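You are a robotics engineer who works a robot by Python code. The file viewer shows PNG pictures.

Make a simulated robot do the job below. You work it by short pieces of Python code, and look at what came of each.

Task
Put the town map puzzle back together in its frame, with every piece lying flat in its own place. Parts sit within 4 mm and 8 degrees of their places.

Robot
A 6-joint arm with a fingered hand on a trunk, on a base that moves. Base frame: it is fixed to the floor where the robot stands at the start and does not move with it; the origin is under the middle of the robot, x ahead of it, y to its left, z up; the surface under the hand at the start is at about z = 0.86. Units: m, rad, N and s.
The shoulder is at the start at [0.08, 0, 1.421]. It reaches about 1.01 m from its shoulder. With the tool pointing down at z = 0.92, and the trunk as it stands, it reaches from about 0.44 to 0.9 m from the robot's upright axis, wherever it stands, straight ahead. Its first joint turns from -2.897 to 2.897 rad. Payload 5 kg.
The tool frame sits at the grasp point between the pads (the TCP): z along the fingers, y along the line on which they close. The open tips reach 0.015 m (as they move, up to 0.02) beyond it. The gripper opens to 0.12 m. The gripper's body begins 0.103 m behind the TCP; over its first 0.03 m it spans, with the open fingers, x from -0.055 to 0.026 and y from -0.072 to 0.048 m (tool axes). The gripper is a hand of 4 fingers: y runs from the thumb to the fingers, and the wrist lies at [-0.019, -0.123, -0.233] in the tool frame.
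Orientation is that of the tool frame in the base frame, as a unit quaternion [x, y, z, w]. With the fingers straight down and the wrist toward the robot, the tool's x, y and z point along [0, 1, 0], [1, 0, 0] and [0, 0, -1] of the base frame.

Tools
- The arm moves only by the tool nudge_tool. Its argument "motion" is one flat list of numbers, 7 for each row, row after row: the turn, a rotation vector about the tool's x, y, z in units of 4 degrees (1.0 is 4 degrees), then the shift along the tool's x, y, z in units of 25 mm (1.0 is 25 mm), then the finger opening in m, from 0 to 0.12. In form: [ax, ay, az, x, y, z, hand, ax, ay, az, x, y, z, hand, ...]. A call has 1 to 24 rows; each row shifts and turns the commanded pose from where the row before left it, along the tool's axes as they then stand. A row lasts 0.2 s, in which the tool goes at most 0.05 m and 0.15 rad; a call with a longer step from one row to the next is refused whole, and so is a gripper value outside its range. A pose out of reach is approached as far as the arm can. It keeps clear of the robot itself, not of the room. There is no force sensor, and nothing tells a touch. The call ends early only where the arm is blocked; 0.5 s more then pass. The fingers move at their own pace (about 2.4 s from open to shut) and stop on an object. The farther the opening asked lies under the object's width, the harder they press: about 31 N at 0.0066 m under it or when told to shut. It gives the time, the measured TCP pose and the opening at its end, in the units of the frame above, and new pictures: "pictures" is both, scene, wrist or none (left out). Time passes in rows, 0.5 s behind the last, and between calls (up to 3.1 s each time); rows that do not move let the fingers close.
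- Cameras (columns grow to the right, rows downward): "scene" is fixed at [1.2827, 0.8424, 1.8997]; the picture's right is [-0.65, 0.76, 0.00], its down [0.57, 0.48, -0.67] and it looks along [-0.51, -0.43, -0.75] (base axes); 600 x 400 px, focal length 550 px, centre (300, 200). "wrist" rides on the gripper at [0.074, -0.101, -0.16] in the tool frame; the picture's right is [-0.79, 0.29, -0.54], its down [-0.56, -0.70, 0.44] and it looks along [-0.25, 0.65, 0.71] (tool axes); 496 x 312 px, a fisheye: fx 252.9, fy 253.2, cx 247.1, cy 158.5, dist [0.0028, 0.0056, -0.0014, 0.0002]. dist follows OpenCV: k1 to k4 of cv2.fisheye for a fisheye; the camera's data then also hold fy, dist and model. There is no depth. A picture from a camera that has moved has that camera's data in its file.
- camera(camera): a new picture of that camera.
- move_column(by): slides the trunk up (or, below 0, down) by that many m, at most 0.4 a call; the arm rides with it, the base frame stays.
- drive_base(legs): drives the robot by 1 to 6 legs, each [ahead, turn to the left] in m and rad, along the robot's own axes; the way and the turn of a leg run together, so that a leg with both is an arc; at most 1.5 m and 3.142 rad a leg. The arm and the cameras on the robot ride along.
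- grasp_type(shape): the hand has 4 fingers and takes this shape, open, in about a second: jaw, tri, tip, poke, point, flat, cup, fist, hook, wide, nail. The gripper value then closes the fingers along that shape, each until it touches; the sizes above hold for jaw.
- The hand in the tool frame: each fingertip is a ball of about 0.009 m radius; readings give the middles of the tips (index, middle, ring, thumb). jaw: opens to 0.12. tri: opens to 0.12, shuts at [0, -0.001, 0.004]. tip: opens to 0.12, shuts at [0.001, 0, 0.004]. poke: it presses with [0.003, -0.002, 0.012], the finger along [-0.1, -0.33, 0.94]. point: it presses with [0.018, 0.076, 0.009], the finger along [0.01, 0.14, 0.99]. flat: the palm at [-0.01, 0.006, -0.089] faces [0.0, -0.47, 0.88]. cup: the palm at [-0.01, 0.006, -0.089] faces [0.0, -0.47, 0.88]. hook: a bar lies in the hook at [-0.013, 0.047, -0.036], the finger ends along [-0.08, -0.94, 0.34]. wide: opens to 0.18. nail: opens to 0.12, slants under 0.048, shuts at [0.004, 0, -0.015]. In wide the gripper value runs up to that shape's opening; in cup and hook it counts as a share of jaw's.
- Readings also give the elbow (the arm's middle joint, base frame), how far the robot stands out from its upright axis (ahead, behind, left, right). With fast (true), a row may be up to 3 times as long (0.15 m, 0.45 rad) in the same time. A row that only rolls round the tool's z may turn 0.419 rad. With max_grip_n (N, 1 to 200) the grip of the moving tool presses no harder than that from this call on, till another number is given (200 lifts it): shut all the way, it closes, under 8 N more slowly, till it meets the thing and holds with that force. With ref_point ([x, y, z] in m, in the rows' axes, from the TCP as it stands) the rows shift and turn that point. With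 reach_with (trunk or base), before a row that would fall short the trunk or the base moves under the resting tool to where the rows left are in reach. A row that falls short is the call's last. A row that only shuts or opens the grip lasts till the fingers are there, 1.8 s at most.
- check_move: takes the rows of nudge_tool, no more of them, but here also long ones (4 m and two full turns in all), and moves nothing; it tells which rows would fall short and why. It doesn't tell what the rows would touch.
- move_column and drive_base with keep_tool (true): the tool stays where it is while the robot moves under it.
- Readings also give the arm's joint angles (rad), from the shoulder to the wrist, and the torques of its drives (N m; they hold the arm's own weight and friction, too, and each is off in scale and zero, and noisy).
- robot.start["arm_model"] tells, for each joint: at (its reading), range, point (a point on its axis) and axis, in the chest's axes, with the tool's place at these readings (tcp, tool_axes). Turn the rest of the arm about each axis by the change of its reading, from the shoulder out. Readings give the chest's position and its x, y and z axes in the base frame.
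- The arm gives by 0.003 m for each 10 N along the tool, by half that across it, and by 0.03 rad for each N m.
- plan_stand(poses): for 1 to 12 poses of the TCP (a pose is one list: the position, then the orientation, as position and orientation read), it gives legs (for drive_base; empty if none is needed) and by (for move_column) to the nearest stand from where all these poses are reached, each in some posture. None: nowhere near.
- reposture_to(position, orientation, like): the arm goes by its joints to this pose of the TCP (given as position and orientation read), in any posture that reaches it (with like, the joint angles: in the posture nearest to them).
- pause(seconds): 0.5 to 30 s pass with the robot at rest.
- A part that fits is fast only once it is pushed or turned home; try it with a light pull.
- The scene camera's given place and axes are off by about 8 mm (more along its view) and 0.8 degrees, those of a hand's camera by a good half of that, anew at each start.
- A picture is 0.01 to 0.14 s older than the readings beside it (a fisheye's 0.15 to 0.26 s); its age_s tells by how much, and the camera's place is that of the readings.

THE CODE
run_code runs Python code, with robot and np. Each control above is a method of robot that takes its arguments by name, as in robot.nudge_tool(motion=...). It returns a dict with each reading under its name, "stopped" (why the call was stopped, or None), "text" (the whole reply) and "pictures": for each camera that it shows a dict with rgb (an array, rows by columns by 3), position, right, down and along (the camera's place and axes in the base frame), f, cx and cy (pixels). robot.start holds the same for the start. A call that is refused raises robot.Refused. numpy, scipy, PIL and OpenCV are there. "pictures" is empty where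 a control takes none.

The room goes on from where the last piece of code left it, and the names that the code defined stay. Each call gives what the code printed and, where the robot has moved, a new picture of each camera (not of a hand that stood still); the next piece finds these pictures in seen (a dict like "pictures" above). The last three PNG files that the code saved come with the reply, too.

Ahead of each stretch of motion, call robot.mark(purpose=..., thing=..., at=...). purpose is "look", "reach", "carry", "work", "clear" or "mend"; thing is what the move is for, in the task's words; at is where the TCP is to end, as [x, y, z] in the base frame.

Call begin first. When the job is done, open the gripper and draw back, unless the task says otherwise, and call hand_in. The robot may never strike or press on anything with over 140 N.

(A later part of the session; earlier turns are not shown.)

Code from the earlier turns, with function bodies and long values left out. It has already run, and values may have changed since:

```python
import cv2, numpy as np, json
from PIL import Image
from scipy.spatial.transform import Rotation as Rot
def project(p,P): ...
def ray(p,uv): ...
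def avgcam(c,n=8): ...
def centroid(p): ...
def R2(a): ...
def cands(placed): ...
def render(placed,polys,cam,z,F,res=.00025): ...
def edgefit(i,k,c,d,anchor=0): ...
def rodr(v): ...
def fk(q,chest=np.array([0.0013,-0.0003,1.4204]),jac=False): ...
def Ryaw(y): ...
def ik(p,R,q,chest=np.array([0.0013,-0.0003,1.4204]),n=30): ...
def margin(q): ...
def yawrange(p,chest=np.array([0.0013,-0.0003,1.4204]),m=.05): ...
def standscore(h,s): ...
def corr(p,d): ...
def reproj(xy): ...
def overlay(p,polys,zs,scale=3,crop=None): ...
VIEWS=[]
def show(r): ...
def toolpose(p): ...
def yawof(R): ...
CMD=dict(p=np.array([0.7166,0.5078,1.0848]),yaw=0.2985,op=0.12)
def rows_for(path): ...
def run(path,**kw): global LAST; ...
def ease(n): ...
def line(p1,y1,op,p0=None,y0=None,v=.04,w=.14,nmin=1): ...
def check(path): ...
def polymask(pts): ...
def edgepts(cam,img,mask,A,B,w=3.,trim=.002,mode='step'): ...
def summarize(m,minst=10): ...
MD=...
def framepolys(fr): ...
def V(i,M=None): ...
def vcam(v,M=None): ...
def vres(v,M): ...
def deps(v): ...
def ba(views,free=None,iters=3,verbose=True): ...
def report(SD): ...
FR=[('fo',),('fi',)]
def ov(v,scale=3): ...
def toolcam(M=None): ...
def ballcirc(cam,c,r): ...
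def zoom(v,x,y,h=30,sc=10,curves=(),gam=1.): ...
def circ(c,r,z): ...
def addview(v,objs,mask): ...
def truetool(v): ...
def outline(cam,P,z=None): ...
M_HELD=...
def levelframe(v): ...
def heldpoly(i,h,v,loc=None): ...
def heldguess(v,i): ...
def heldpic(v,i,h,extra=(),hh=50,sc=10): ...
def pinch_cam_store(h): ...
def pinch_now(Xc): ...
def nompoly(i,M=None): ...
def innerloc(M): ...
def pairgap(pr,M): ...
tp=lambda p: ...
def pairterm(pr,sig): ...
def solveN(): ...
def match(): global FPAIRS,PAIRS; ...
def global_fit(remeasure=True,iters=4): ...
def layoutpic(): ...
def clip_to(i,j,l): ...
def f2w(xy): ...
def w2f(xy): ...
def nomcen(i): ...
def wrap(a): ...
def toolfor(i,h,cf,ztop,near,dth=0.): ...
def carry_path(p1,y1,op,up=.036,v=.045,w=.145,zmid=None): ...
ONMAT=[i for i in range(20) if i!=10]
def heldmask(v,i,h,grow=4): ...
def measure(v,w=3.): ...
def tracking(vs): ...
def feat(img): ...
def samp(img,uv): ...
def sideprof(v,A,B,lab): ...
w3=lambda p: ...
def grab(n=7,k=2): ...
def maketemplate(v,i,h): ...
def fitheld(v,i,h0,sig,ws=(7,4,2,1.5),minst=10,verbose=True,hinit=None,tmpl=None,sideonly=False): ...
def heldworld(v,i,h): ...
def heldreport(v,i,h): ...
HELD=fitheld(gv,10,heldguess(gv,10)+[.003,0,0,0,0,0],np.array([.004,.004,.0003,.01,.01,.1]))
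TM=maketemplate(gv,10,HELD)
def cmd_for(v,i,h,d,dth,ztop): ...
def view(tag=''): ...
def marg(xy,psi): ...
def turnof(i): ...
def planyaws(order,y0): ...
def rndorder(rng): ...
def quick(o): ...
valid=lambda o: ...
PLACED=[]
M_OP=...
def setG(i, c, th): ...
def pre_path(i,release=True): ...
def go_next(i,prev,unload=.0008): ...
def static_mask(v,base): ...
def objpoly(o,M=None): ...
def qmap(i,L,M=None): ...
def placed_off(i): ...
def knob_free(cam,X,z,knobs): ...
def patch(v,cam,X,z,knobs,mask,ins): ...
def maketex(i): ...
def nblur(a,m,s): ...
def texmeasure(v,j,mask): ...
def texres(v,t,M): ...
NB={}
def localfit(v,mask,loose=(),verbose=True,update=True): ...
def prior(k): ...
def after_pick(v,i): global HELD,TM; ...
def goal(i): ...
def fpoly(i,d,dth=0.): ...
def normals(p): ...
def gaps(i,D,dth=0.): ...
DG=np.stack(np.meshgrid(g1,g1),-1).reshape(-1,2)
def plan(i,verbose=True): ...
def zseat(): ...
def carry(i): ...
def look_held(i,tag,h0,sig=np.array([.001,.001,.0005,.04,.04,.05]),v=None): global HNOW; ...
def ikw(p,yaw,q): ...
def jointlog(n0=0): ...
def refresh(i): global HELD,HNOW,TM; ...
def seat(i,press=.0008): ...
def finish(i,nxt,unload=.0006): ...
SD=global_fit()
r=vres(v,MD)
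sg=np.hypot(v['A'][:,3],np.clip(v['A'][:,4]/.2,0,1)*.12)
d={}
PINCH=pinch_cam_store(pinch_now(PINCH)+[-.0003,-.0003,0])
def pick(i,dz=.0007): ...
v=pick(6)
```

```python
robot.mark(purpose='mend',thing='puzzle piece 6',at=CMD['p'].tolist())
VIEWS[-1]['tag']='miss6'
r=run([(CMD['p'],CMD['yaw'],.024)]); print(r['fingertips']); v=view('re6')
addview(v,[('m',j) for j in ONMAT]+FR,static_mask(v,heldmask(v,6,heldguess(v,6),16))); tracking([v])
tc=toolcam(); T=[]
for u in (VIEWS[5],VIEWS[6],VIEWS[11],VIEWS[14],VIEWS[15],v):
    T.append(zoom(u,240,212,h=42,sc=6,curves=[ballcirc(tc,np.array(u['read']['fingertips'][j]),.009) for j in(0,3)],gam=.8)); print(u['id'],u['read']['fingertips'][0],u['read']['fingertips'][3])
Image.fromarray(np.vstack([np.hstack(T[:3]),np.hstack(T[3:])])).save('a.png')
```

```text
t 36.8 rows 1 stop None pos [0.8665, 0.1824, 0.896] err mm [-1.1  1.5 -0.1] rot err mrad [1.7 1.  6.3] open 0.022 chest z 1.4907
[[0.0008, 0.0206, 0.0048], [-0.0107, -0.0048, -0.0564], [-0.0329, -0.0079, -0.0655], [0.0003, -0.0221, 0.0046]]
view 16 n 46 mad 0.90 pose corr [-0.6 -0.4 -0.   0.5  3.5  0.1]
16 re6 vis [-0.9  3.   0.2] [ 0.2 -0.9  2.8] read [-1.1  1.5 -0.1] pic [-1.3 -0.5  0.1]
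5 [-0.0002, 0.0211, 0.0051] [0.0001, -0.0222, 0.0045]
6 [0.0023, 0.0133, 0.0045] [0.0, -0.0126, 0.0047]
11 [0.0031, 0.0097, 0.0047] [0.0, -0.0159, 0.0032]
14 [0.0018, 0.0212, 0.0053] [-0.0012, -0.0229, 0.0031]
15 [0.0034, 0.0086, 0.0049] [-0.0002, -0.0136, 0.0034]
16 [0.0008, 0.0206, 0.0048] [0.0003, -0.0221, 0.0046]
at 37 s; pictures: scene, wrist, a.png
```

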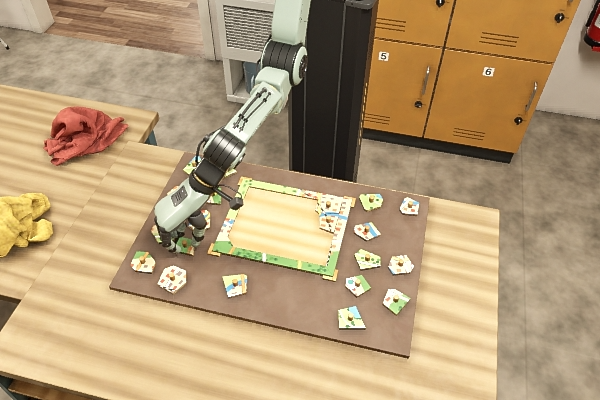

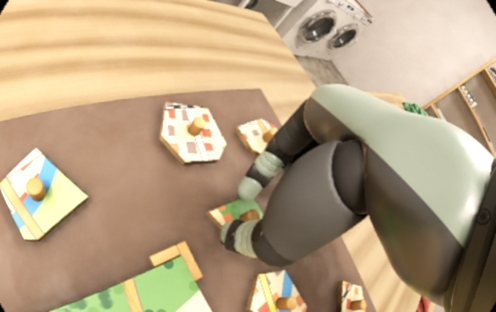

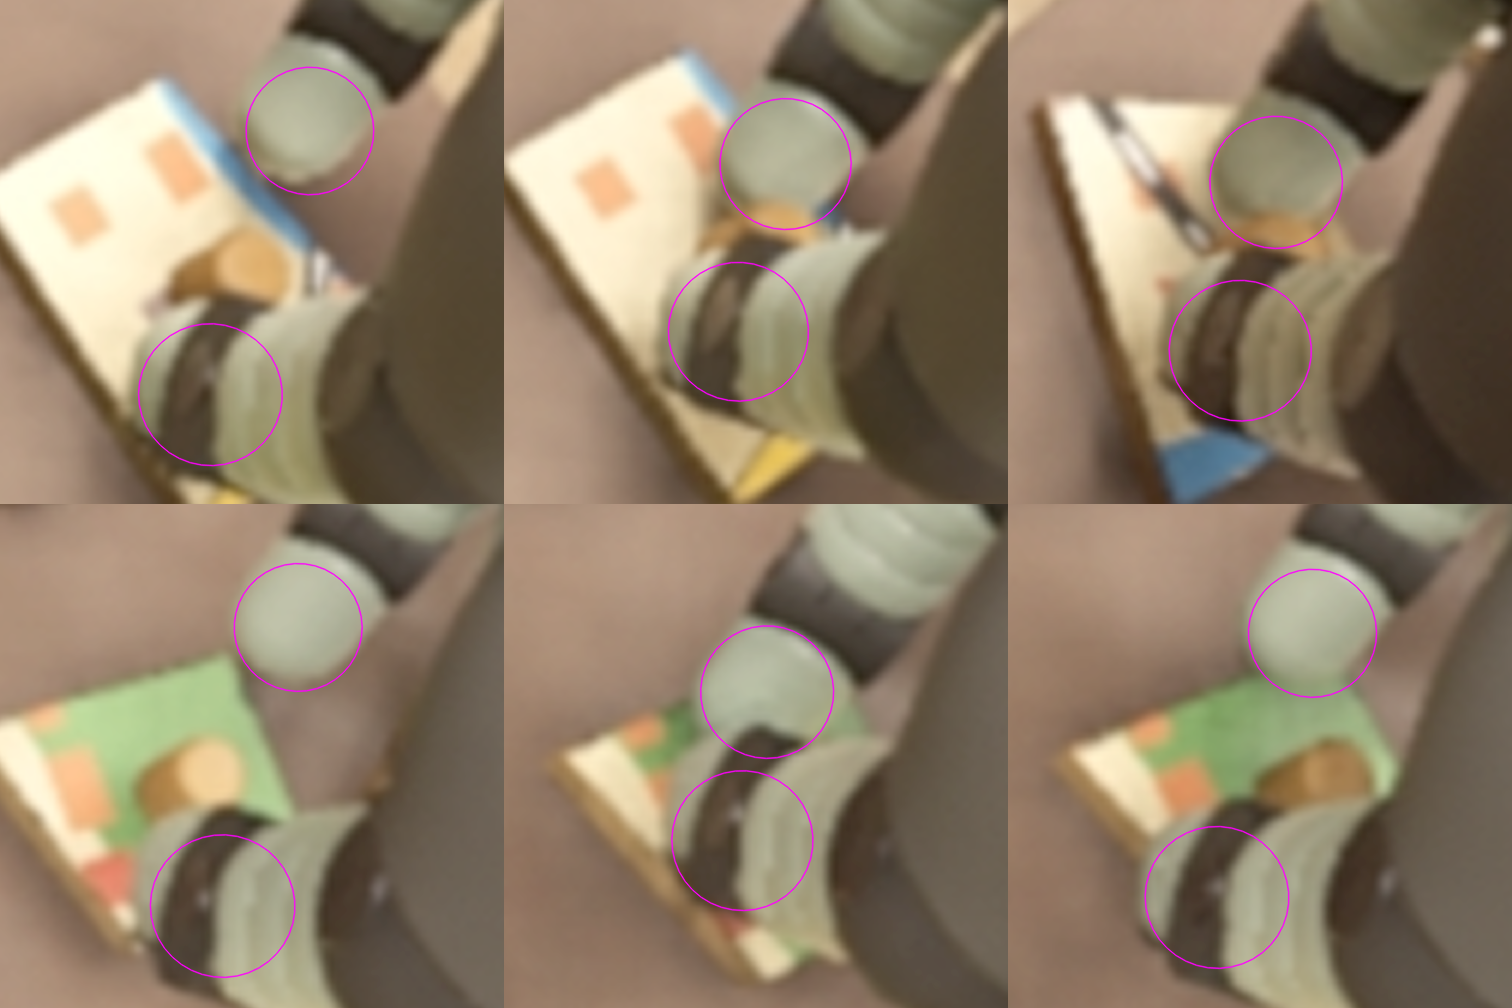

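```python
for u,i in ((VIEWS[6],10),(VIEWS[11],17)):
    h0=heldguess(u,i); hh=fitheld(u,i,h0+([.003,0,0,0,0,0] if i==10 else 0),np.array([.003,.003,.00025,.006,.006,.1]),ws=(4,2.5,1.5)); print('   before closing',(h0[:3]*1e3).round(1))
print('miss: before closing',(heldguess(VIEWS[15],6)[:3]*1e3).round(1))
keep=M_HELD; M_HELD=M_OP
h0=heldguess(v,6)+[-.002,-.011,0,0,0,.15]; h6=fitheld(v,6,h0,np.array([.01,.01,.0002,.003,.003,.5]),ws=(7,5,3,2,1.5),minst=7)
M_HELD=keep
Image.fromarray(heldpic(v,6,h6,sc=8)).save('a.png')
```

```text
held 10 xyz [  1.65  -0.57 -17.13] tilt,turn [-0.24, -0.0, -57.32] sd [0.15 0.1  0.21] [0.39 0.31 0.29] edges [0 1 3 4] res [ 0.6 -0.7 -1.1  0.5  1.  -1.4 -1.1  0.5] 
   before closing [ -2.   -0.2 -17. ]
held 17 xyz [ -0.49  -0.41 -15.41] tilt,turn [-0.1, 0.63, -43.58] sd [0.17 0.12 0.24] [0.34 0.36 0.3 ] edges [0 1 3] res [ 0.6 -0.6 -1.2  1.9 -0.9  0.9] 
   before closing [  0.3  -0.7 -15.4]
miss: before closing [ -1.   -0.6 -16.5]
held 6 xyz [  1.43  -9.59 -16.51] tilt,turn [-0.04, 0.04, 32.09] sd [0.22 0.13 0.2 ] [0.17 0.17 0.43] edges [2 3] res [-0.2  0.2  1.1 -1.1]
at 37 s; pictures: a.png
```

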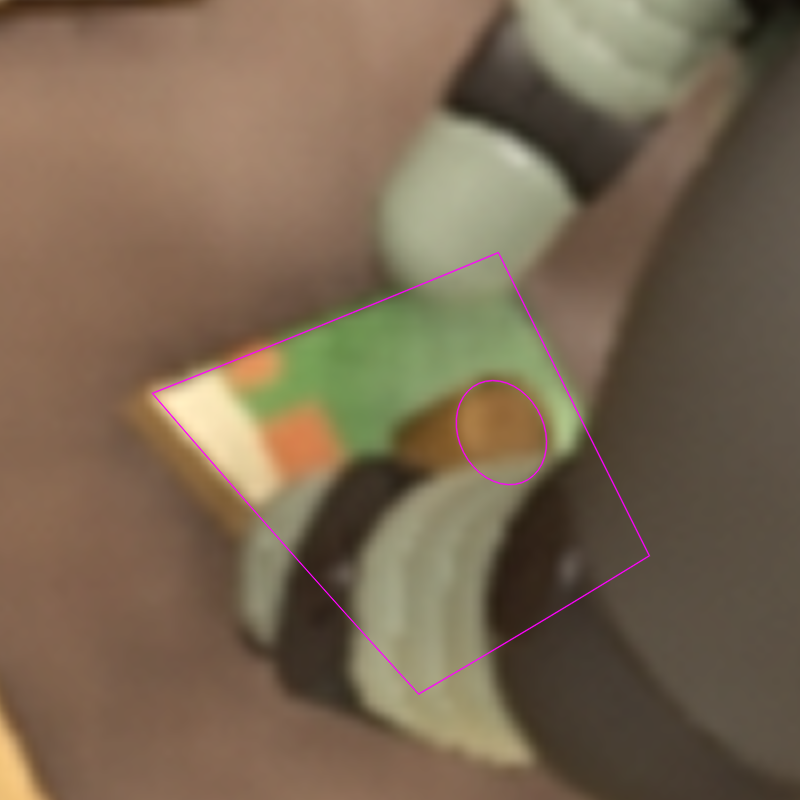

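```python
PINCH=pinch_cam_store(np.array([.0004,.0018,-.0160]))
pl,Rl=levelframe(v); dp=Rl@np.r_[h6[:2]-pinch_now(PINCH)[:2],0]; p1=CMD['p']+[dp[0],dp[1],0]; y=CMD['yaw']
c6,th6,_=heldworld(v,6,h6)
robot.mark(purpose='mend',thing='puzzle piece 6',at=p1.tolist())
r=run([((CMD['p']+p1)/2+[0,0,.001],y,.024),(p1,y,.024)]); v=view('re6b')
def guess_at(v,c,th):
    p,R=levelframe(v); x=R.T@(np.r_[c[:2],MD['zp'][0]]-p); n=R.T@[0,0,1]; return np.r_[x,-n[1],n[0],Rot.from_matrix(R.T).as_euler('ZYX')[0]+th]
addview(v,[('m',j) for j in ONMAT]+FR,static_mask(v,heldmask(v,6,guess_at(v,c6,th6),7))); tracking([v])
M_HELD=M_OP; h0=guess_at(v,c6,th6); print((h0[:3]*1e3).round(1)); h6=fitheld(v,6,h0,np.array([.003,.003,.0002,.003,.003,.1]),ws=(3,2,1.5),minst=7); M_HELD=keep
tc=toolcam(); Image.fromarray(heldpic(v,6,h6,[ballcirc(tc,np.array(r['fingertips'][j]),.009) for j in(0,3)],sc=8)).save('a.png')
```

```text
t 37.6 rows 2 stop None pos [0.8632, 0.1713, 0.8965] err mm [0.  0.9 0.4] rot err mrad [1.7 1.  6.3] open 0.0221 chest z 1.4907
view 17 n 50 mad 1.03 pose corr [ 0.4 -1.3  0.3  2.   4.1  0. ]
17 re6b vis [-0.3  4.1  0.4] [-0.2 -1.2  2.8] read [0.  0.9 0.4] pic [-2.3  0.   0.4]
[  0.4   0.5 -16.7]
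held 6 xyz [  0.43   0.37 -16.76] tilt,turn [-0.01, 0.11, 32.22] sd [0.17 0.11 0.2 ] [0.17 0.17 0.36] edges [1 2 3] res [ 0.4 -1.1 -0.3  0.2  0.6 -1.4]
at 38 s; pictures: scene, wrist, a.png
```

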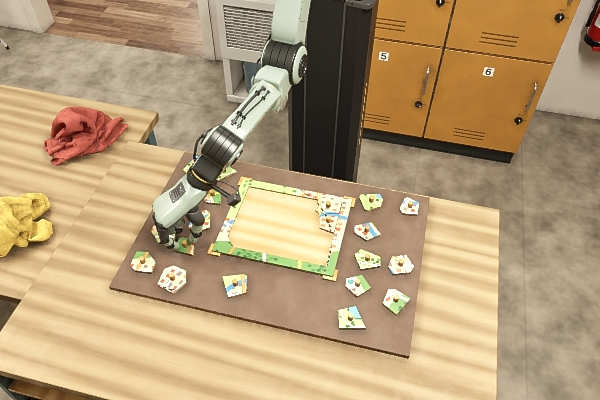

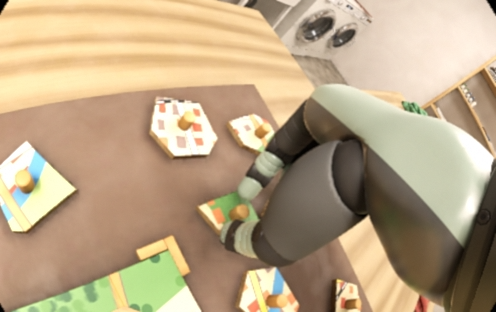

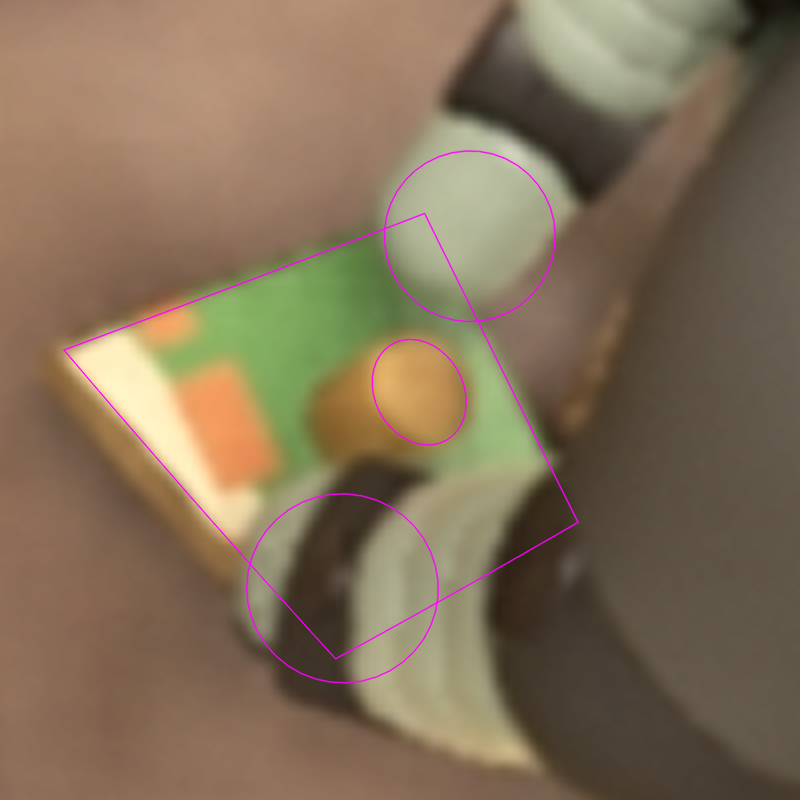

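```python
pl,Rl=levelframe(v); dp=Rl@np.r_[h6[:2]-pinch_now(PINCH)[:2],0]; p1=CMD['p']+[dp[0],dp[1],-.0005]; c6,th6,_=heldworld(v,6,h6)
r=run([(p1,y,.024),(p1,y,.024),(p1,y,0.),(p1,y,0.),(p1,y,0.)],max_grip_n=6); print(r['fingertips'][0],r['fingertips'][3],'torque change',(np.array(r['joint torques'])-v['read']['joint torques']).round(1))
v=view('grip6'); MOVED={6:(c6,th6)}
def heldguess(v,i):
    return guess_at(v,*MOVED.get(i,(centroid(V(i)),0.)))
def after_pick(v,i):
    global TM,HELD
    addview(v,[('m',j) for j in ONMAT]+FR,static_mask(v,heldmask(v,i,heldguess(v,i),5))); tracking([v])
    h0=heldguess(v,i); HELD=fitheld(v,i,h0,np.array([.003,.003,.00025,.006,.006,.1]),ws=(4,2.5,1.5),minst=7); TM=maketemplate(v,i,HELD)
    print('before closing',(h0[:3]*1e3).round(1),'moved mm',((HELD-h0)[:3]*1e3).round(1),'deg %.1f'%np.degrees(HELD[5]-h0[5]))
    Image.fromarray(heldpic(v,i,HELD,sc=7)).save('a.png'); return v
after_pick(v,6)
```

```text
t 39.4 rows 5 stop None pos [0.863, 0.1715, 0.8953] err mm [ 0.5  2.4 -0.3] rot err mrad [1.7 1.  6.3] open 0.0054 chest z 1.4907
[0.0018, 0.012, 0.0048] [0.0002, -0.0138, 0.0041] torque change [ 0.9  0.9  0.3  1.2 -0.  -0.1  0. ]
view 18 n 50 mad 1.00 pose corr [-0.4 -0.6 -1.4 -0.9  3.   0.3]
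18 grip6 vis [-0.1  2.8  0.6] [ 0.2 -0.9  2.9] read [ 0.5  2.4 -0.3] pic [ 0.8 -0.1  0.3]
held 6 xyz [  0.12   2.32 -16.41] tilt,turn [-0.12, 0.1, 33.16] sd [0.19 0.12 0.25] [0.35 0.34 0.35] edges [2 3] res [-0.4  0.4  0.8 -0.8] 
before closing [ -0.3   2.8 -16.4] moved mm [ 0.5 -0.5  0. ] deg 0.9
at 39 s; pictures: scene, wrist, a.png
```

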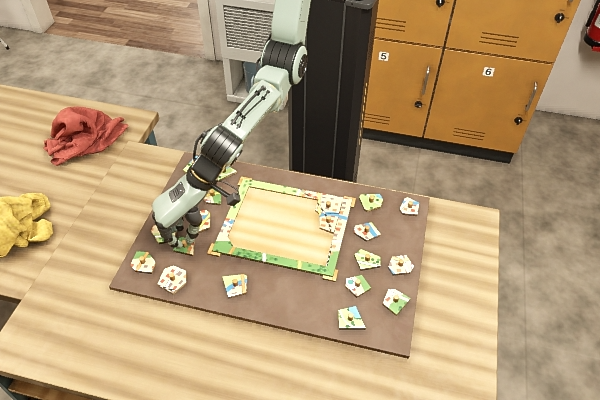

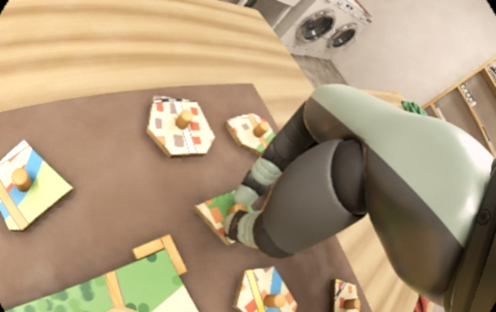

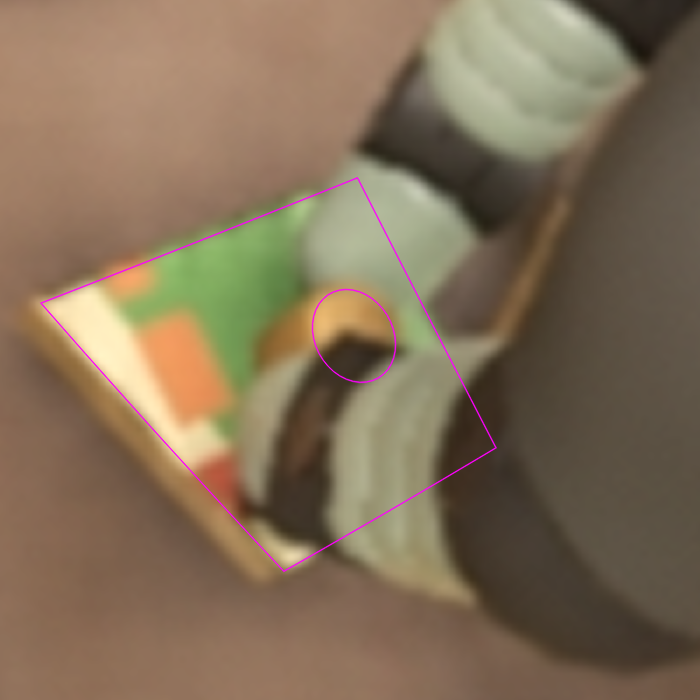

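```python
v=carry(6)
for k in range(2):
    LAST=robot.pause(seconds=.7); print(LAST['t'],((np.array(LAST['position'])-CMD['p'])*1e3).round(1),LAST['opening']); v=look_held(6,'hov',HNOW)
```

```text
plan 6 target [-0.5  0.5] {'w3': 0.4, 'w4': 0.4} drop [ 1.2 -1.2] {'w3': 2.1, 'w4': 2.1}
t 42.7 rows 14 stop None pos [0.691, 0.4318, 0.9105] err mm [-1.1  1.7 -0.5] rot err mrad [-0.5 -1.9 -4.2] open 0.0053 chest z 1.4901
view 19 n 82 mad 0.81 pose corr [ 0.7  3.2  2.2  0.2  0.3 -0.3]
local: static 82 q edges 0 tex [(10, 0.94), (17, 0.94)] cam sd [0.06 0.06 0.08]
  10: 0.5 -1.1 0.7°; 17: 0.1 -1.1 -0.2°
19 hov6 vis [-0.4  1.3  0.3] [-0.9  1.8 -2.7] read [-1.1  1.7 -0.5] pic [-0.6  0.9  0.7]
held 6 xyz [  0.28   2.62 -16.13] tilt,turn [-0.13, 0.01, 33.07] sd [0.12 0.08 0.23] [0.08 0.1  0.06] edges [2 3] res [ 4.  -0.2  0.6  0.2] tex 0.02
piece 6 off nominal mm [-0.47 -1.14] deg -0.25 top above rim 14.82 tilt(frame) deg [-0.1  0. ]
gaps now {'w3': 1.9, 'w4': 0.3}
43.4 [-1.1  1.8 -1. ] 0.0053
view 20 n 82 mad 0.85 pose corr [ 1.6  2.8  1.   0.3  0.4 -0. ]
local: static 82 q edges 0 tex [(10, 0.95), (17, 0.95)] cam sd [0.06 0.06 0.09]
  10: 0.5 -1.5 0.8°; 17: 0.5 -1.2 -0.3°
20 hov6 vis [-0.4  1.4  0.2] [-0.1  1.8 -4.8] read [-1.1  1.8 -1. ] pic [-0.7  1.   0.3]
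held 6 xyz [  0.19   2.65 -16.03] tilt,turn [-0.07, 0.01, 33.0] sd [0.12 0.08 0.22] [0.1  0.14 0.1 ] edges [2 3] res [ 1.7 -0.5  0.4 -0.1] tex 0.02
piece 6 off nominal mm [-0.62 -1.15] deg -0.44 top above rim 14.82 tilt(frame) deg [-0.   0.1]
gaps now {'w3': 1.9, 'w4': 0.0}
44.1 [-1.1  1.8 -1. ] 0.0053
view 21 n 82 mad 0.86 pose corr [ 1.4  2.8  0.9  0.3  0.4 -0. ]
local: static 82 q edges 0 tex [(10, 0.94), (17, 0.94)] cam sd [0.06 0.06 0.08]
  10: 0.6 -1.6 0.9°; 17: 0.6 -1.2 -0.4°
21 hov6 vis [-0.4  1.3  0.3] [-0.5  1.8 -5. ] read [-1.1  1.8 -1. ] pic [-0.7  1.   0.3]
held 6 xyz [  0.12   2.67 -15.96] tilt,turn [-0.03, 0.11, 32.95] sd [0.11 0.08 0.22] [0.07 0.08 0.07] edges [2 3] res [ 4.4 -0.4  0.6 -0.4] tex 0.02
piece 6 off nominal mm [-0.49 -1.24] deg -0.50 top above rim 14.92 tilt(frame) deg [-0.1  0.2]
gaps now {'w3': 2.0, 'w4': 0.1}
at 44 s; pictures: scene, wrist, a.png
```

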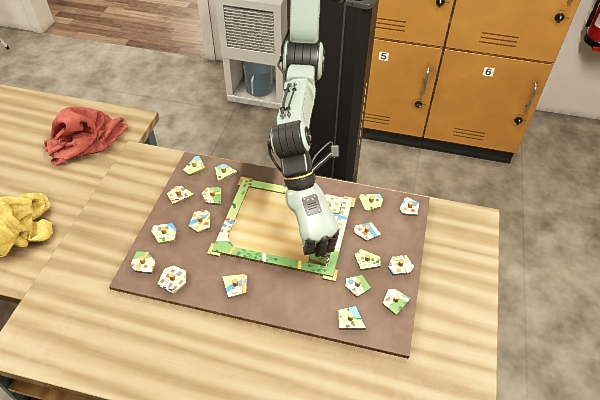

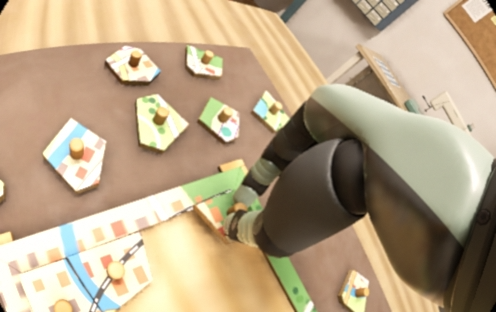

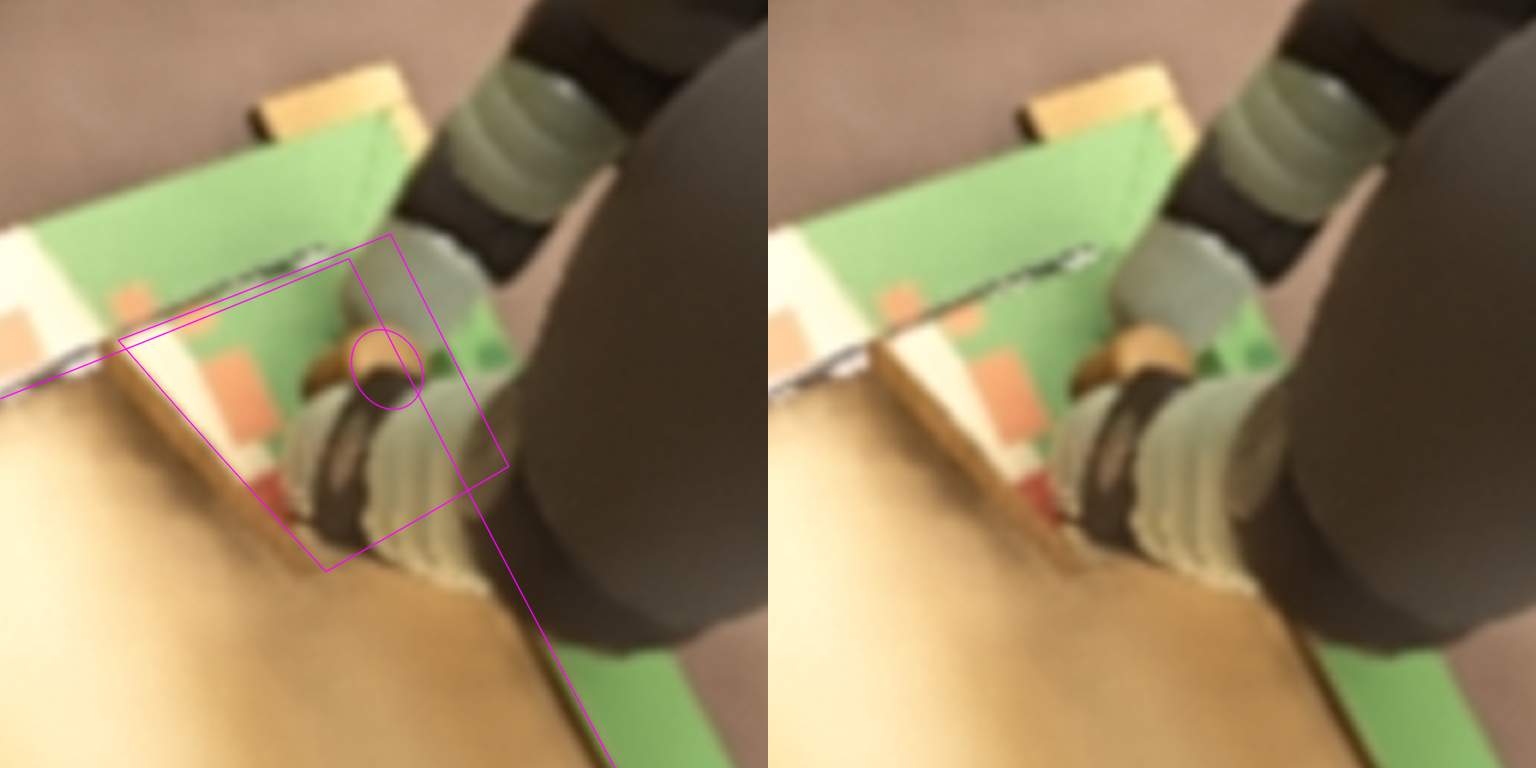

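```python
for u in VIEWS[19:21]: u.pop('objs')
def refresh(i):
    global HELD,TM,HNOW
    gv=[v for v in VIEWS if v.get('tag')=='grip%d'%i][-1]; h0=heldguess(gv,i); h0[:2]=HELD[:2]; h0[5]=HELD[5]
    HELD=fitheld(gv,i,h0,np.array([.003,.003,.00025,.006,.006,.1]),ws=(2.5,1.5),verbose=False,minst=7); TM=maketemplate(gv,i,HELD)
    v=VIEWS[-1]; localfit(v,heldmask(v,i,HNOW,4))
    HNOW=fitheld(v,i,HELD,np.array([.001,.001,.0005,.04,.04,.05]),ws=(3,2,1.5),tmpl=TM,sideonly=True); heldreport(v,i,HNOW)
SD=global_fit(); report(SD); print('gap',MD['gap'],'pinch',pinch_now(PINCH)); maketex(10); maketex(17); refresh(6)
v=VIEWS[-1]; cam=vcam(v)
def curves(v):
    cam=vcam(v); out=[]
    for o in FR+[('q',j) for j in PLACED]:
        P,z=objpoly(o)
        for a,b in zip(P,np.roll(P,-1,0)):
            X=np.c_[a+np.linspace(0,1,30)[:,None]*(b-a),np.full(30,z)]; X=X[(X-cam['position'])@cam['along']>.03]
            if len(X)>1: out.append(project(cam,X))
    return out
Image.fromarray(np.hstack([zoom(v,80,245,h=80,sc=5,curves=curves(v)),zoom(v,80,245,h=80,sc=5)])).save('a.png')
```

```text
DW [0.  0.8 5.1 2.  1.1 2.5] +- [0.7 0.7 0.8 1.3 1.1 1.8]
zp [880.5] +- [2.4]
zf [881.2] +- [2.4]
fr [  528.8   378.7 -1131.5   241.4   191.7    21.1    23.9] +- [0.3 0.3 1.  0.3 0.2 0.1 0.3]
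bias [194.7 286.1 138.9 236.5] +- [26.8 25.7 59.4 71.7]
gap [0.0011875] pinch [-0.00011409  0.00257771 -0.01528798]
local: static 82 q edges 0 tex [(10, 0.94), (17, 0.94)] cam sd [0.05 0.06 0.08]
  10: 0.6 -1.6 0.9°; 17: 0.7 -1.3 -0.5°
held 6 xyz [ -0.25   3.42 -15.35] tilt,turn [0.16, 0.05, 33.09] sd [0.16 0.09 0.29] [0.1  0.16 0.06] edges [2 3] res [ 2.8 -0.5  0.   0.3] tex 0.02
piece 6 off nominal mm [-0.48 -0.96] deg -0.55 top above rim 14.73 tilt(frame) deg [0.1 0.2]
at 44 s; pictures: a.png
```

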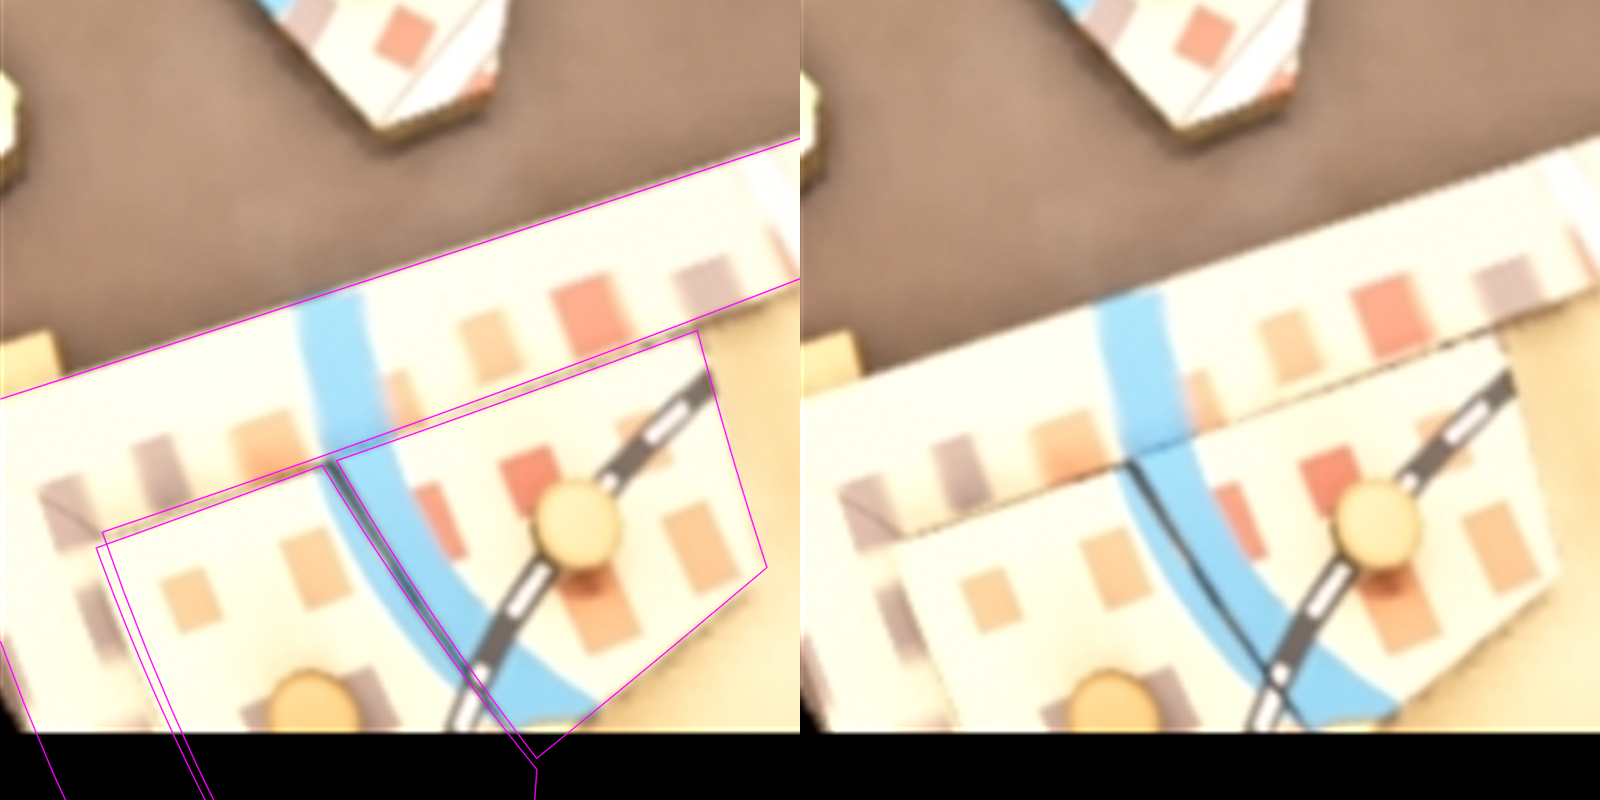

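```python
def cost(): 
    r=np.concatenate([vres(v,MD) for v in VIEWS if 'objs' in v]); return len(r),round(float(np.sum(4*np.log1p((r/2)**2))),1),round(float(np.median(np.abs(r))*1.48),3)
print('before',cost())
MD['K']=np.zeros(5)
def applyK(c,K):
    c['f']=252.9*(1+K[0]); c['fy']=253.2*(1+K[0]+K[4]); c['cx']=247.1+253*K[1]; c['cy']=158.5+253*K[2]; c['dist']=np.array([0.0028+K[3],0.0056,-0.0014,0.0002]); return c
_vcam0=vcam; _toolcam0=toolcam; _deps0=deps; _prior1=prior
def vcam(v,M=None):
    c=_vcam0(v,M); return applyK(c,(M or MD)['K']) if v.get('model')=='fisheye' else c
def toolcam(M=None): return applyK(_toolcam0(M),(M or MD)['K'])
def deps(v): return _deps0(v)|({'K'} if v.get('model')=='fisheye' else set())
def prior(k): return (np.zeros(5),np.array([.005,.005,.005,.005,.001])) if k=='K' else _prior1(k)
def vres(v,M):
    A=v['A']
    if len(A)==0: return np.zeros(0)
    cam=vcam(v,M); cache={}; a=np.zeros((len(A),2)); b=a.copy(); z=np.zeros(len(A))
    for n,x in enumerate(v['obs']):
        if x[0] not in cache: cache[x[0]]=objpoly(x[0],M)
        P,z[n]=cache[x[0]]; a[n]=P[x[1]]; b[n]=P[(x[1]+1)%len(P)]
    d=ray(cam,A[:,:2]); X=cam['position'][:2]+d[:,:2]*((z-cam['position'][2])/d[:,2])[:,None]
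    e=b-a; e/=np.linalg.norm(e,axis=1,keepdims=True); r=((X-a)*np.c_[e[:,1],-e[:,0]]).sum(1)*A[:,2]
    k=0 if v.get('model')=='fisheye' else 2; sv=np.clip(A[:,4]/.2,0,1)
    return (r-M['bias'][k]*(1-sv)-M['bias'][k+1]*sv)/np.hypot(A[:,3],sv*.12+(.12 if k else 0))
SD=global_fit(False); print('after',cost(),(MD['K']*1e3).round(2),(SD['K']*1e3).round(2)); SD=global_fit(); report(SD); print(cost(),(MD['K']*1e3).round(2),'gap',MD['gap'],'pinch',pinch_now(PINCH))
maketex(10); maketex(17); refresh(6); refresh(6)
```

```text
before (1516, 679.5, 0.573)
after (1516, 629.1, 0.558) [ 0.89  0.19  1.97 -0.12  2.42] [0.78 1.32 1.02 0.48 0.34]
DW [0.4 1.1 3.6 2.2 1.7 2.1] +- [1.1 1.4 0.9 1.3 1.1 1.8]
zp [880.5] +- [2.4]
zf [881.2] +- [2.4]
fr [  528.9   378.7 -1131.7   241.3   191.6    21.1    23.9] +- [0.3 0.3 1.  0.3 0.2 0.1 0.3]
bias [179.4 292.3 144.1 217.5] +- [27.  25.6 58.9 71.3]
(1516, 630.3, 0.566) [ 0.9  -0.01  2.06 -0.13  2.48] gap [0.00114928] pinch [-0.00089606  0.00222226 -0.01520398]
local: static 82 q edges 0 tex [(10, 0.94), (17, 0.94)] cam sd [0.05 0.06 0.08]
  10: 0.6 -1.7 0.9°; 17: 0.6 -1.3 -0.5°
held 6 xyz [ -0.31   3.25 -15.44] tilt,turn [0.06, -0.03, 33.25] sd [0.15 0.09 0.28] [0.07 0.08 0.07] edges [2 3] res [ 4.3 -0.4 -0.2  0.4] tex 0.02
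piece 6 off nominal mm [-0.44 -0.87] deg -0.41 top above rim 14.61 tilt(frame) deg [0.1 0.1]
local: static 82 q edges 0 tex [(10, 0.94), (17, 0.94)] cam sd [0.05 0.06 0.08]
  10: 0.6 -1.7 0.8°; 17: 0.6 -1.3 -0.6°
held 6 xyz [ -0.34   3.24 -15.44] tilt,turn [0.14, -0.14, 33.16] sd [0.15 0.09 0.28] [0.06 0.13 0.06] edges [2 3] res [ 4.  -0.5 -0.   0.2] tex 0.02
piece 6 off nominal mm [-0.41 -0.89] deg -0.50 top above rim 14.62 tilt(frame) deg [0.2 0.1]
at 44 s; pictures: none, as the robot has not moved
```

```python
WALLIN=.0006; PPIN=.00025
def gaps(i,D,dth=0.):
    p=fpoly(i,np.zeros(2),dth); out={}; I=innerloc(MD); n=-normals(I)
    for k in range(5):
        g=((p-I[k])@n[k]).min()-WALLIN
        if g<.006: out['w%d'%k]=g+D@n[k]
    for j in PLACED:
        if j==i: continue
        q=fpoly(j,MD['G%d'%j][:2],MD['G%d'%j][2]); N=np.vstack([normals(q),-normals(p)]); s=(p@N.T).min(0)-(q@N.T).max(0)-PPIN
        if s.max()<.007: out[j]=(s+D@N.T).max(1)
    return out
def plan(i,verbose=True):
    G=gaps(i,DG); mn=np.min(list(G.values()),0)
    cost=((DG-goal(i))**2).sum(1)*1e6+30*np.clip((.0001-mn)*1e3,0,None)**2
    t=np.argmin(cost); d=np.argmax(np.minimum(mn,.0022)-.15*np.linalg.norm(DG-DG[t],axis=1))
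    if verbose: print('plan',i,'target',(DG[t]*1e3).round(1),{k:round(float(g[t])*1e3,1) for k,g in G.items()},'drop',(DG[d]*1e3).round(1),{k:round(float(g[d])*1e3,1) for k,g in G.items()})
    return DG[t],DG[d]
def seat(i,press=.0008,over=.0006):
    v=VIEWS[-1]; t,d=plan(i); zs=zseat(); c,th,n=heldworld(v,i,HNOW)
    wp=[(d,min(c[2],zs+.0108)),(d,zs+.0095),(d,zs+.005),(d,zs+.0012)]
    if np.linalg.norm(t-d)>.0004:
        t=t+(t-d)/np.linalg.norm(t-d)*over; wp+=[((t+d)/2,zs+.0008),(t,zs+.0008)]
    wp+=[(t,zs-press)]
    path=[cmd_for(v,i,HNOW,np.array(a),0,z)+(0.,) for a,z in wp]
    robot.mark(purpose='carry',thing='puzzle piece %d'%i,at=path[-1][0].tolist())
    r=run(path); print('torque change',(np.array(r['joint torques'])-v['read']['joint torques']).round(1))
    return look_held(i,'seat',HNOW,np.array([.001,.001,.0005,.04,.04,.05]))
v=seat(6)
```

```text
plan 6 target [-0.4  0.4] {'w3': 0.1, 'w4': 0.1} drop [ 1.7 -1.7] {'w3': 2.2, 'w4': 2.2}
t 45.8 rows 7 stop None pos [0.6925, 0.4321, 0.8992] err mm [-1.   0.8  0.6] rot err mrad [ 0.5  1.9 -2.8] open 0.0047 chest z 1.4896
torque change [-1.1 -0.7 -0.  -1.2 -0.1  0.1 -0.2]
view 22 n 80 mad 1.04 pose corr [1.  3.1 0.6 0.2 0.7 0.8]
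local: static 80 q edges 0 tex [(10, 0.94), (17, 0.94)] cam sd [0.05 0.06 0.08]
  10: 0.5 -1.6 0.8°; 17: 0.6 -1.2 -0.6°
22 seat6 vis [0.3 0.7 1.8] [ 1.2  1.8 -4.3] read [-1.   0.8  0.6] pic [ 0.1 -0.   0.9]
held 6 xyz [ -1.04   3.28 -15.21] tilt,turn [0.27, -0.08, 33.06] sd [0.15 0.09 0.28] [0.06 0.1  0.07] edges [2 3] res [ 0.2 -0.2  0.5  0.4] tex 0.02
piece 6 off nominal mm [0.54 0.04] deg -0.08 top above rim 4.03 tilt(frame) deg [0.4 0.2]
gaps now {'w3': 0.5, 'w4': 1.1}
at 46 s; pictures: scene, wrist, a.png
```

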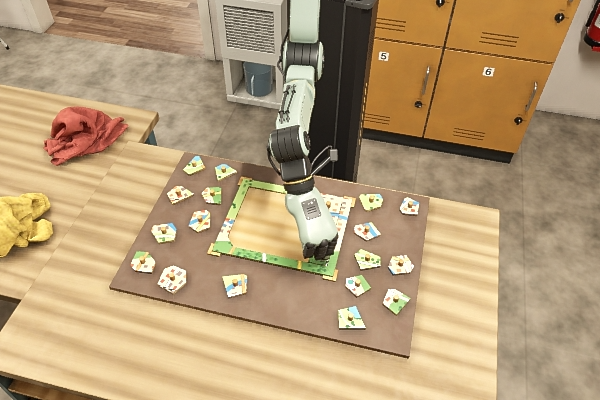

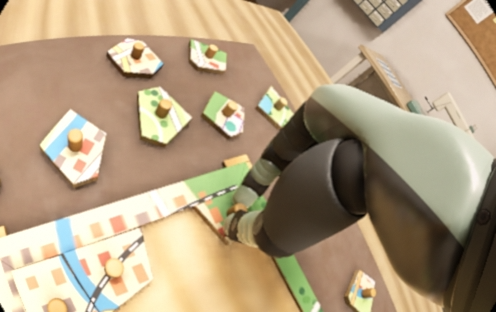

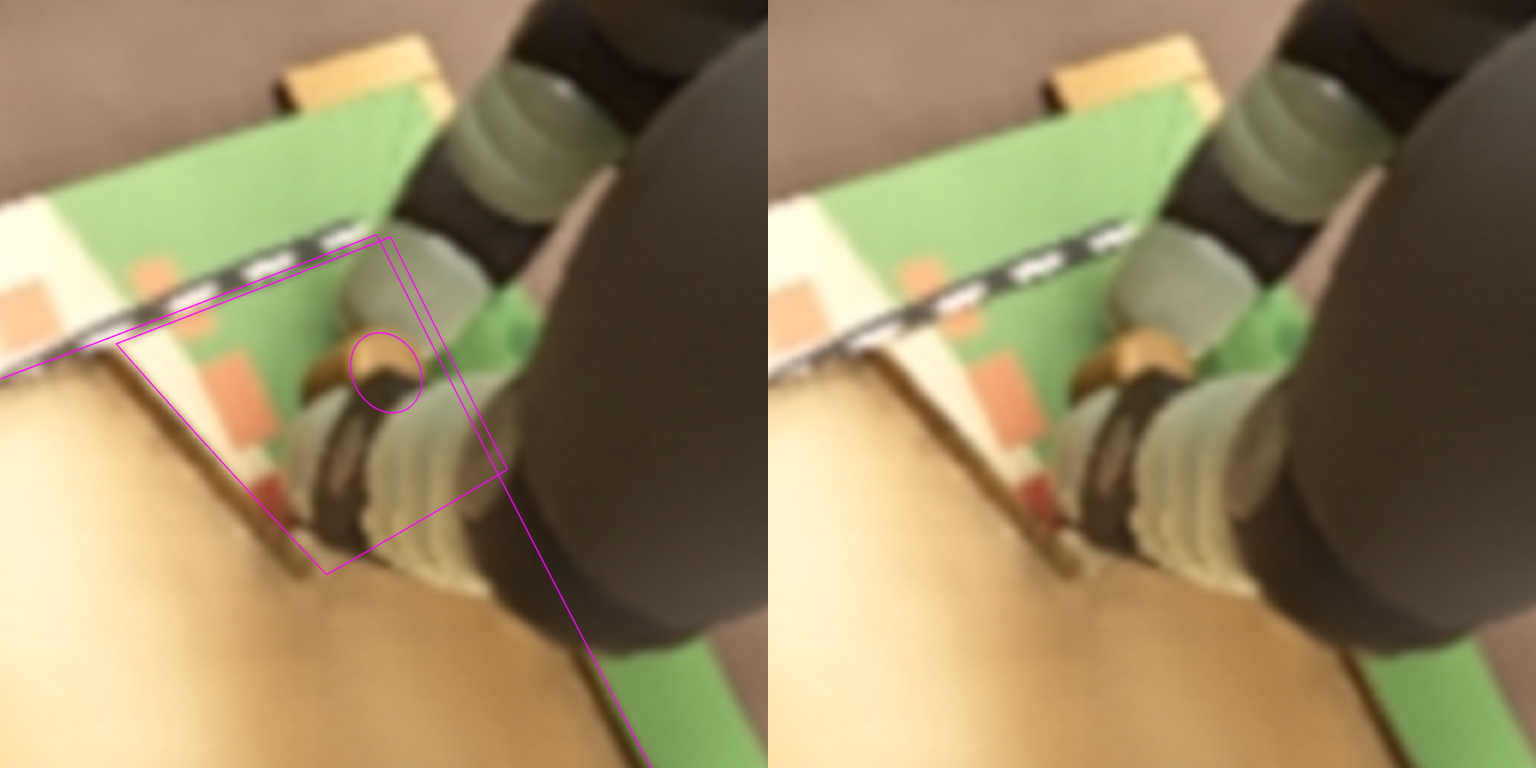

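```python
def rectf(v,z,x0,x1,y0,y1,res,polys=()):
    cam=vcam(v); U,Vv=np.meshgrid(np.arange(x0,x1,res),np.arange(y1,y0,-res)); XY=f2w(np.stack([U,Vv],-1)); P=np.dstack([XY,np.full(U.shape,z)])
    uv=project(cam,P).astype(np.float32); im=cv2.remap(v['rgb'],uv[...,0],uv[...,1],cv2.INTER_CUBIC); im[(P-cam['position'])@cam['along']<0]=0
    for p in polys: cv2.polylines(im,[np.round(np.c_[(p[:,0]-x0)/res,(y1-p[:,1])/res]*16).astype(np.int32)],True,(255,0,255),1,cv2.LINE_AA,4)
    return im
v=VIEWS[22]; print('camera in frame',w2f(vcam(v)['position'][:2]),vcam(v)['position'][2]-MD['zf'][0])
def prof(v,z,a,b,n,s):
    t=np.linspace(0,1,20)[:,None]; return np.array([samp(v['avg'],project(vcam(v),np.c_[f2w(np.array(a)+t*(np.array(b)-a)+np.array(n)*x*1e-3),np.full(20,z)])).mean(0) for x in s])
s=np.arange(-2,4.01,.4); print(s.round(1))
for lab,a,b in (('river',[0,.038],[0,.044]),('10 cream',[0,.017],[0,.023]),('17 cream',[0,.058],[0,.066]),('free',[0,.098],[0,.108]),('outer',[-MD['fr'][5],.038],[-MD['fr'][5],.044])):
    p=prof(v,MD['zf'][0],a,b,[1,0],s); print(lab,p[:,0 if lab in('river',) else 2].round().astype(int),p[:,1].round().astype(int))
q=fpoly(10,MD['G10'][:2],MD['G10'][2]); k=[k for k in range(5) if NB.get((10,k))==17][0]; a,b=q[k],q[(k+1)%5]; n=normals(q)[k]
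print('10-17 model gap',gaps(17,MD['G17'][None,:2],MD['G17'][2]))
p=prof(v,zseat(),a+(b-a)*.6,a+(b-a)*.9,n,s); print(p[:,1].round().astype(int),p[:,2].round().astype(int))
Image.fromarray(np.hstack([rectf(v,zseat(),-.025,.06,-.02,.11,.00013),rectf(v,zseat(),-.025,.06,-.02,.11,.00013,[fpoly(j,MD['G%d'%j][:2],MD['G%d'%j][2]) for j in PLACED])])).save('a.png')
```

```text
camera in frame [0.0263098  0.04997182] 0.17840809363620036
[-2.  -1.6 -1.2 -0.8 -0.4 -0.   0.4  0.8  1.2  1.6  2.   2.4  2.8  3.2  3.6  4. ]
river [157 155 153 151 145 136 130 135 148 160 165 166 166 165 165 165] [213 210 208 206 200 191 187 192 206 218 223 224 223 222 222 221]
10 cream [202 200 198 196 192 182 171 171 191 214 228 234 236 237 238 238] [241 240 238 237 234 225 212 210 226 244 253 255 255 255 255 255]
17 cream [189 198 207 211 209 199 186 181 189 205 216 221 223 224 224 224] [228 235 243 247 245 236 225 219 227 240 250 253 254 254 254 254]
free [200 200 199 197 190 176 154 131 115 109 112 118 126 132 138 143] [218 218 218 217 212 202 184 166 155 154 160 169 178 186 193 199]
outer [108 108 113 126 151 184 216 236 247 250 250 250 250 250 250 250] [127 125 126 133 152 179 205 222 230 232 232 231 230 230 230 229]
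10-17 model gap {'w4': array([0.00087949]), 10: array([0.00075809])}
[222 221 220 215 202 179 150 128 130 152 180 201 212 217 219 219] [242 244 243 236 220 192 159 136 139 165 198 223 237 243 245 246]
at 46 s; pictures: a.png
```

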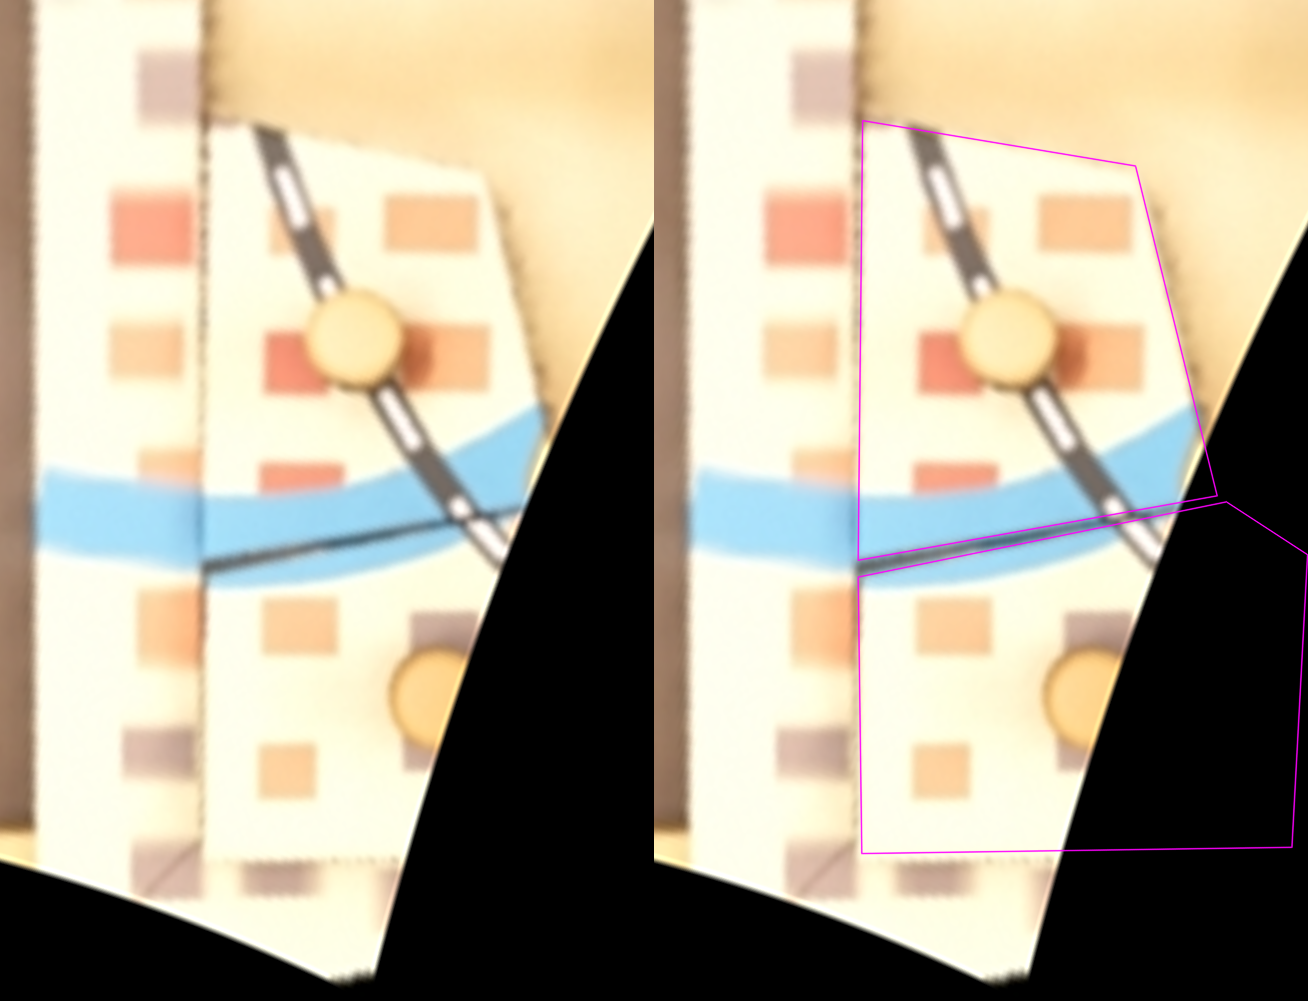

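```python
T=[]
for n in (9,12,13,22):
    u=VIEWS[n]; print(n,'camera in frame',w2f(vcam(u)['position'][:2]).round(3),round(vcam(u)['position'][2]-MD['zf'][0],3)); T.append(rectf(u,MD['zf'][0],-.025,.065,-.025,.05,.00012,[innerloc(MD)]))
Image.fromarray(np.vstack([np.hstack(T[:2]),np.hstack(T[2:])])).save('a.png')
Sx=avgcam('scene',3); Image.fromarray(Sx['rgb'][180:240,300:365]).resize((975,900),Image.BICUBIC).save('b.png')
```

```text
9 camera in frame [ 0.013 -0.102] 0.178
12 camera in frame [-0.101  0.043] 0.19
13 camera in frame [-0.099  0.042] 0.178
22 camera in frame [0.026 0.05 ] 0.178
scene noise 0.5397346 t None
at 46 s; pictures: a.png, b.png
```

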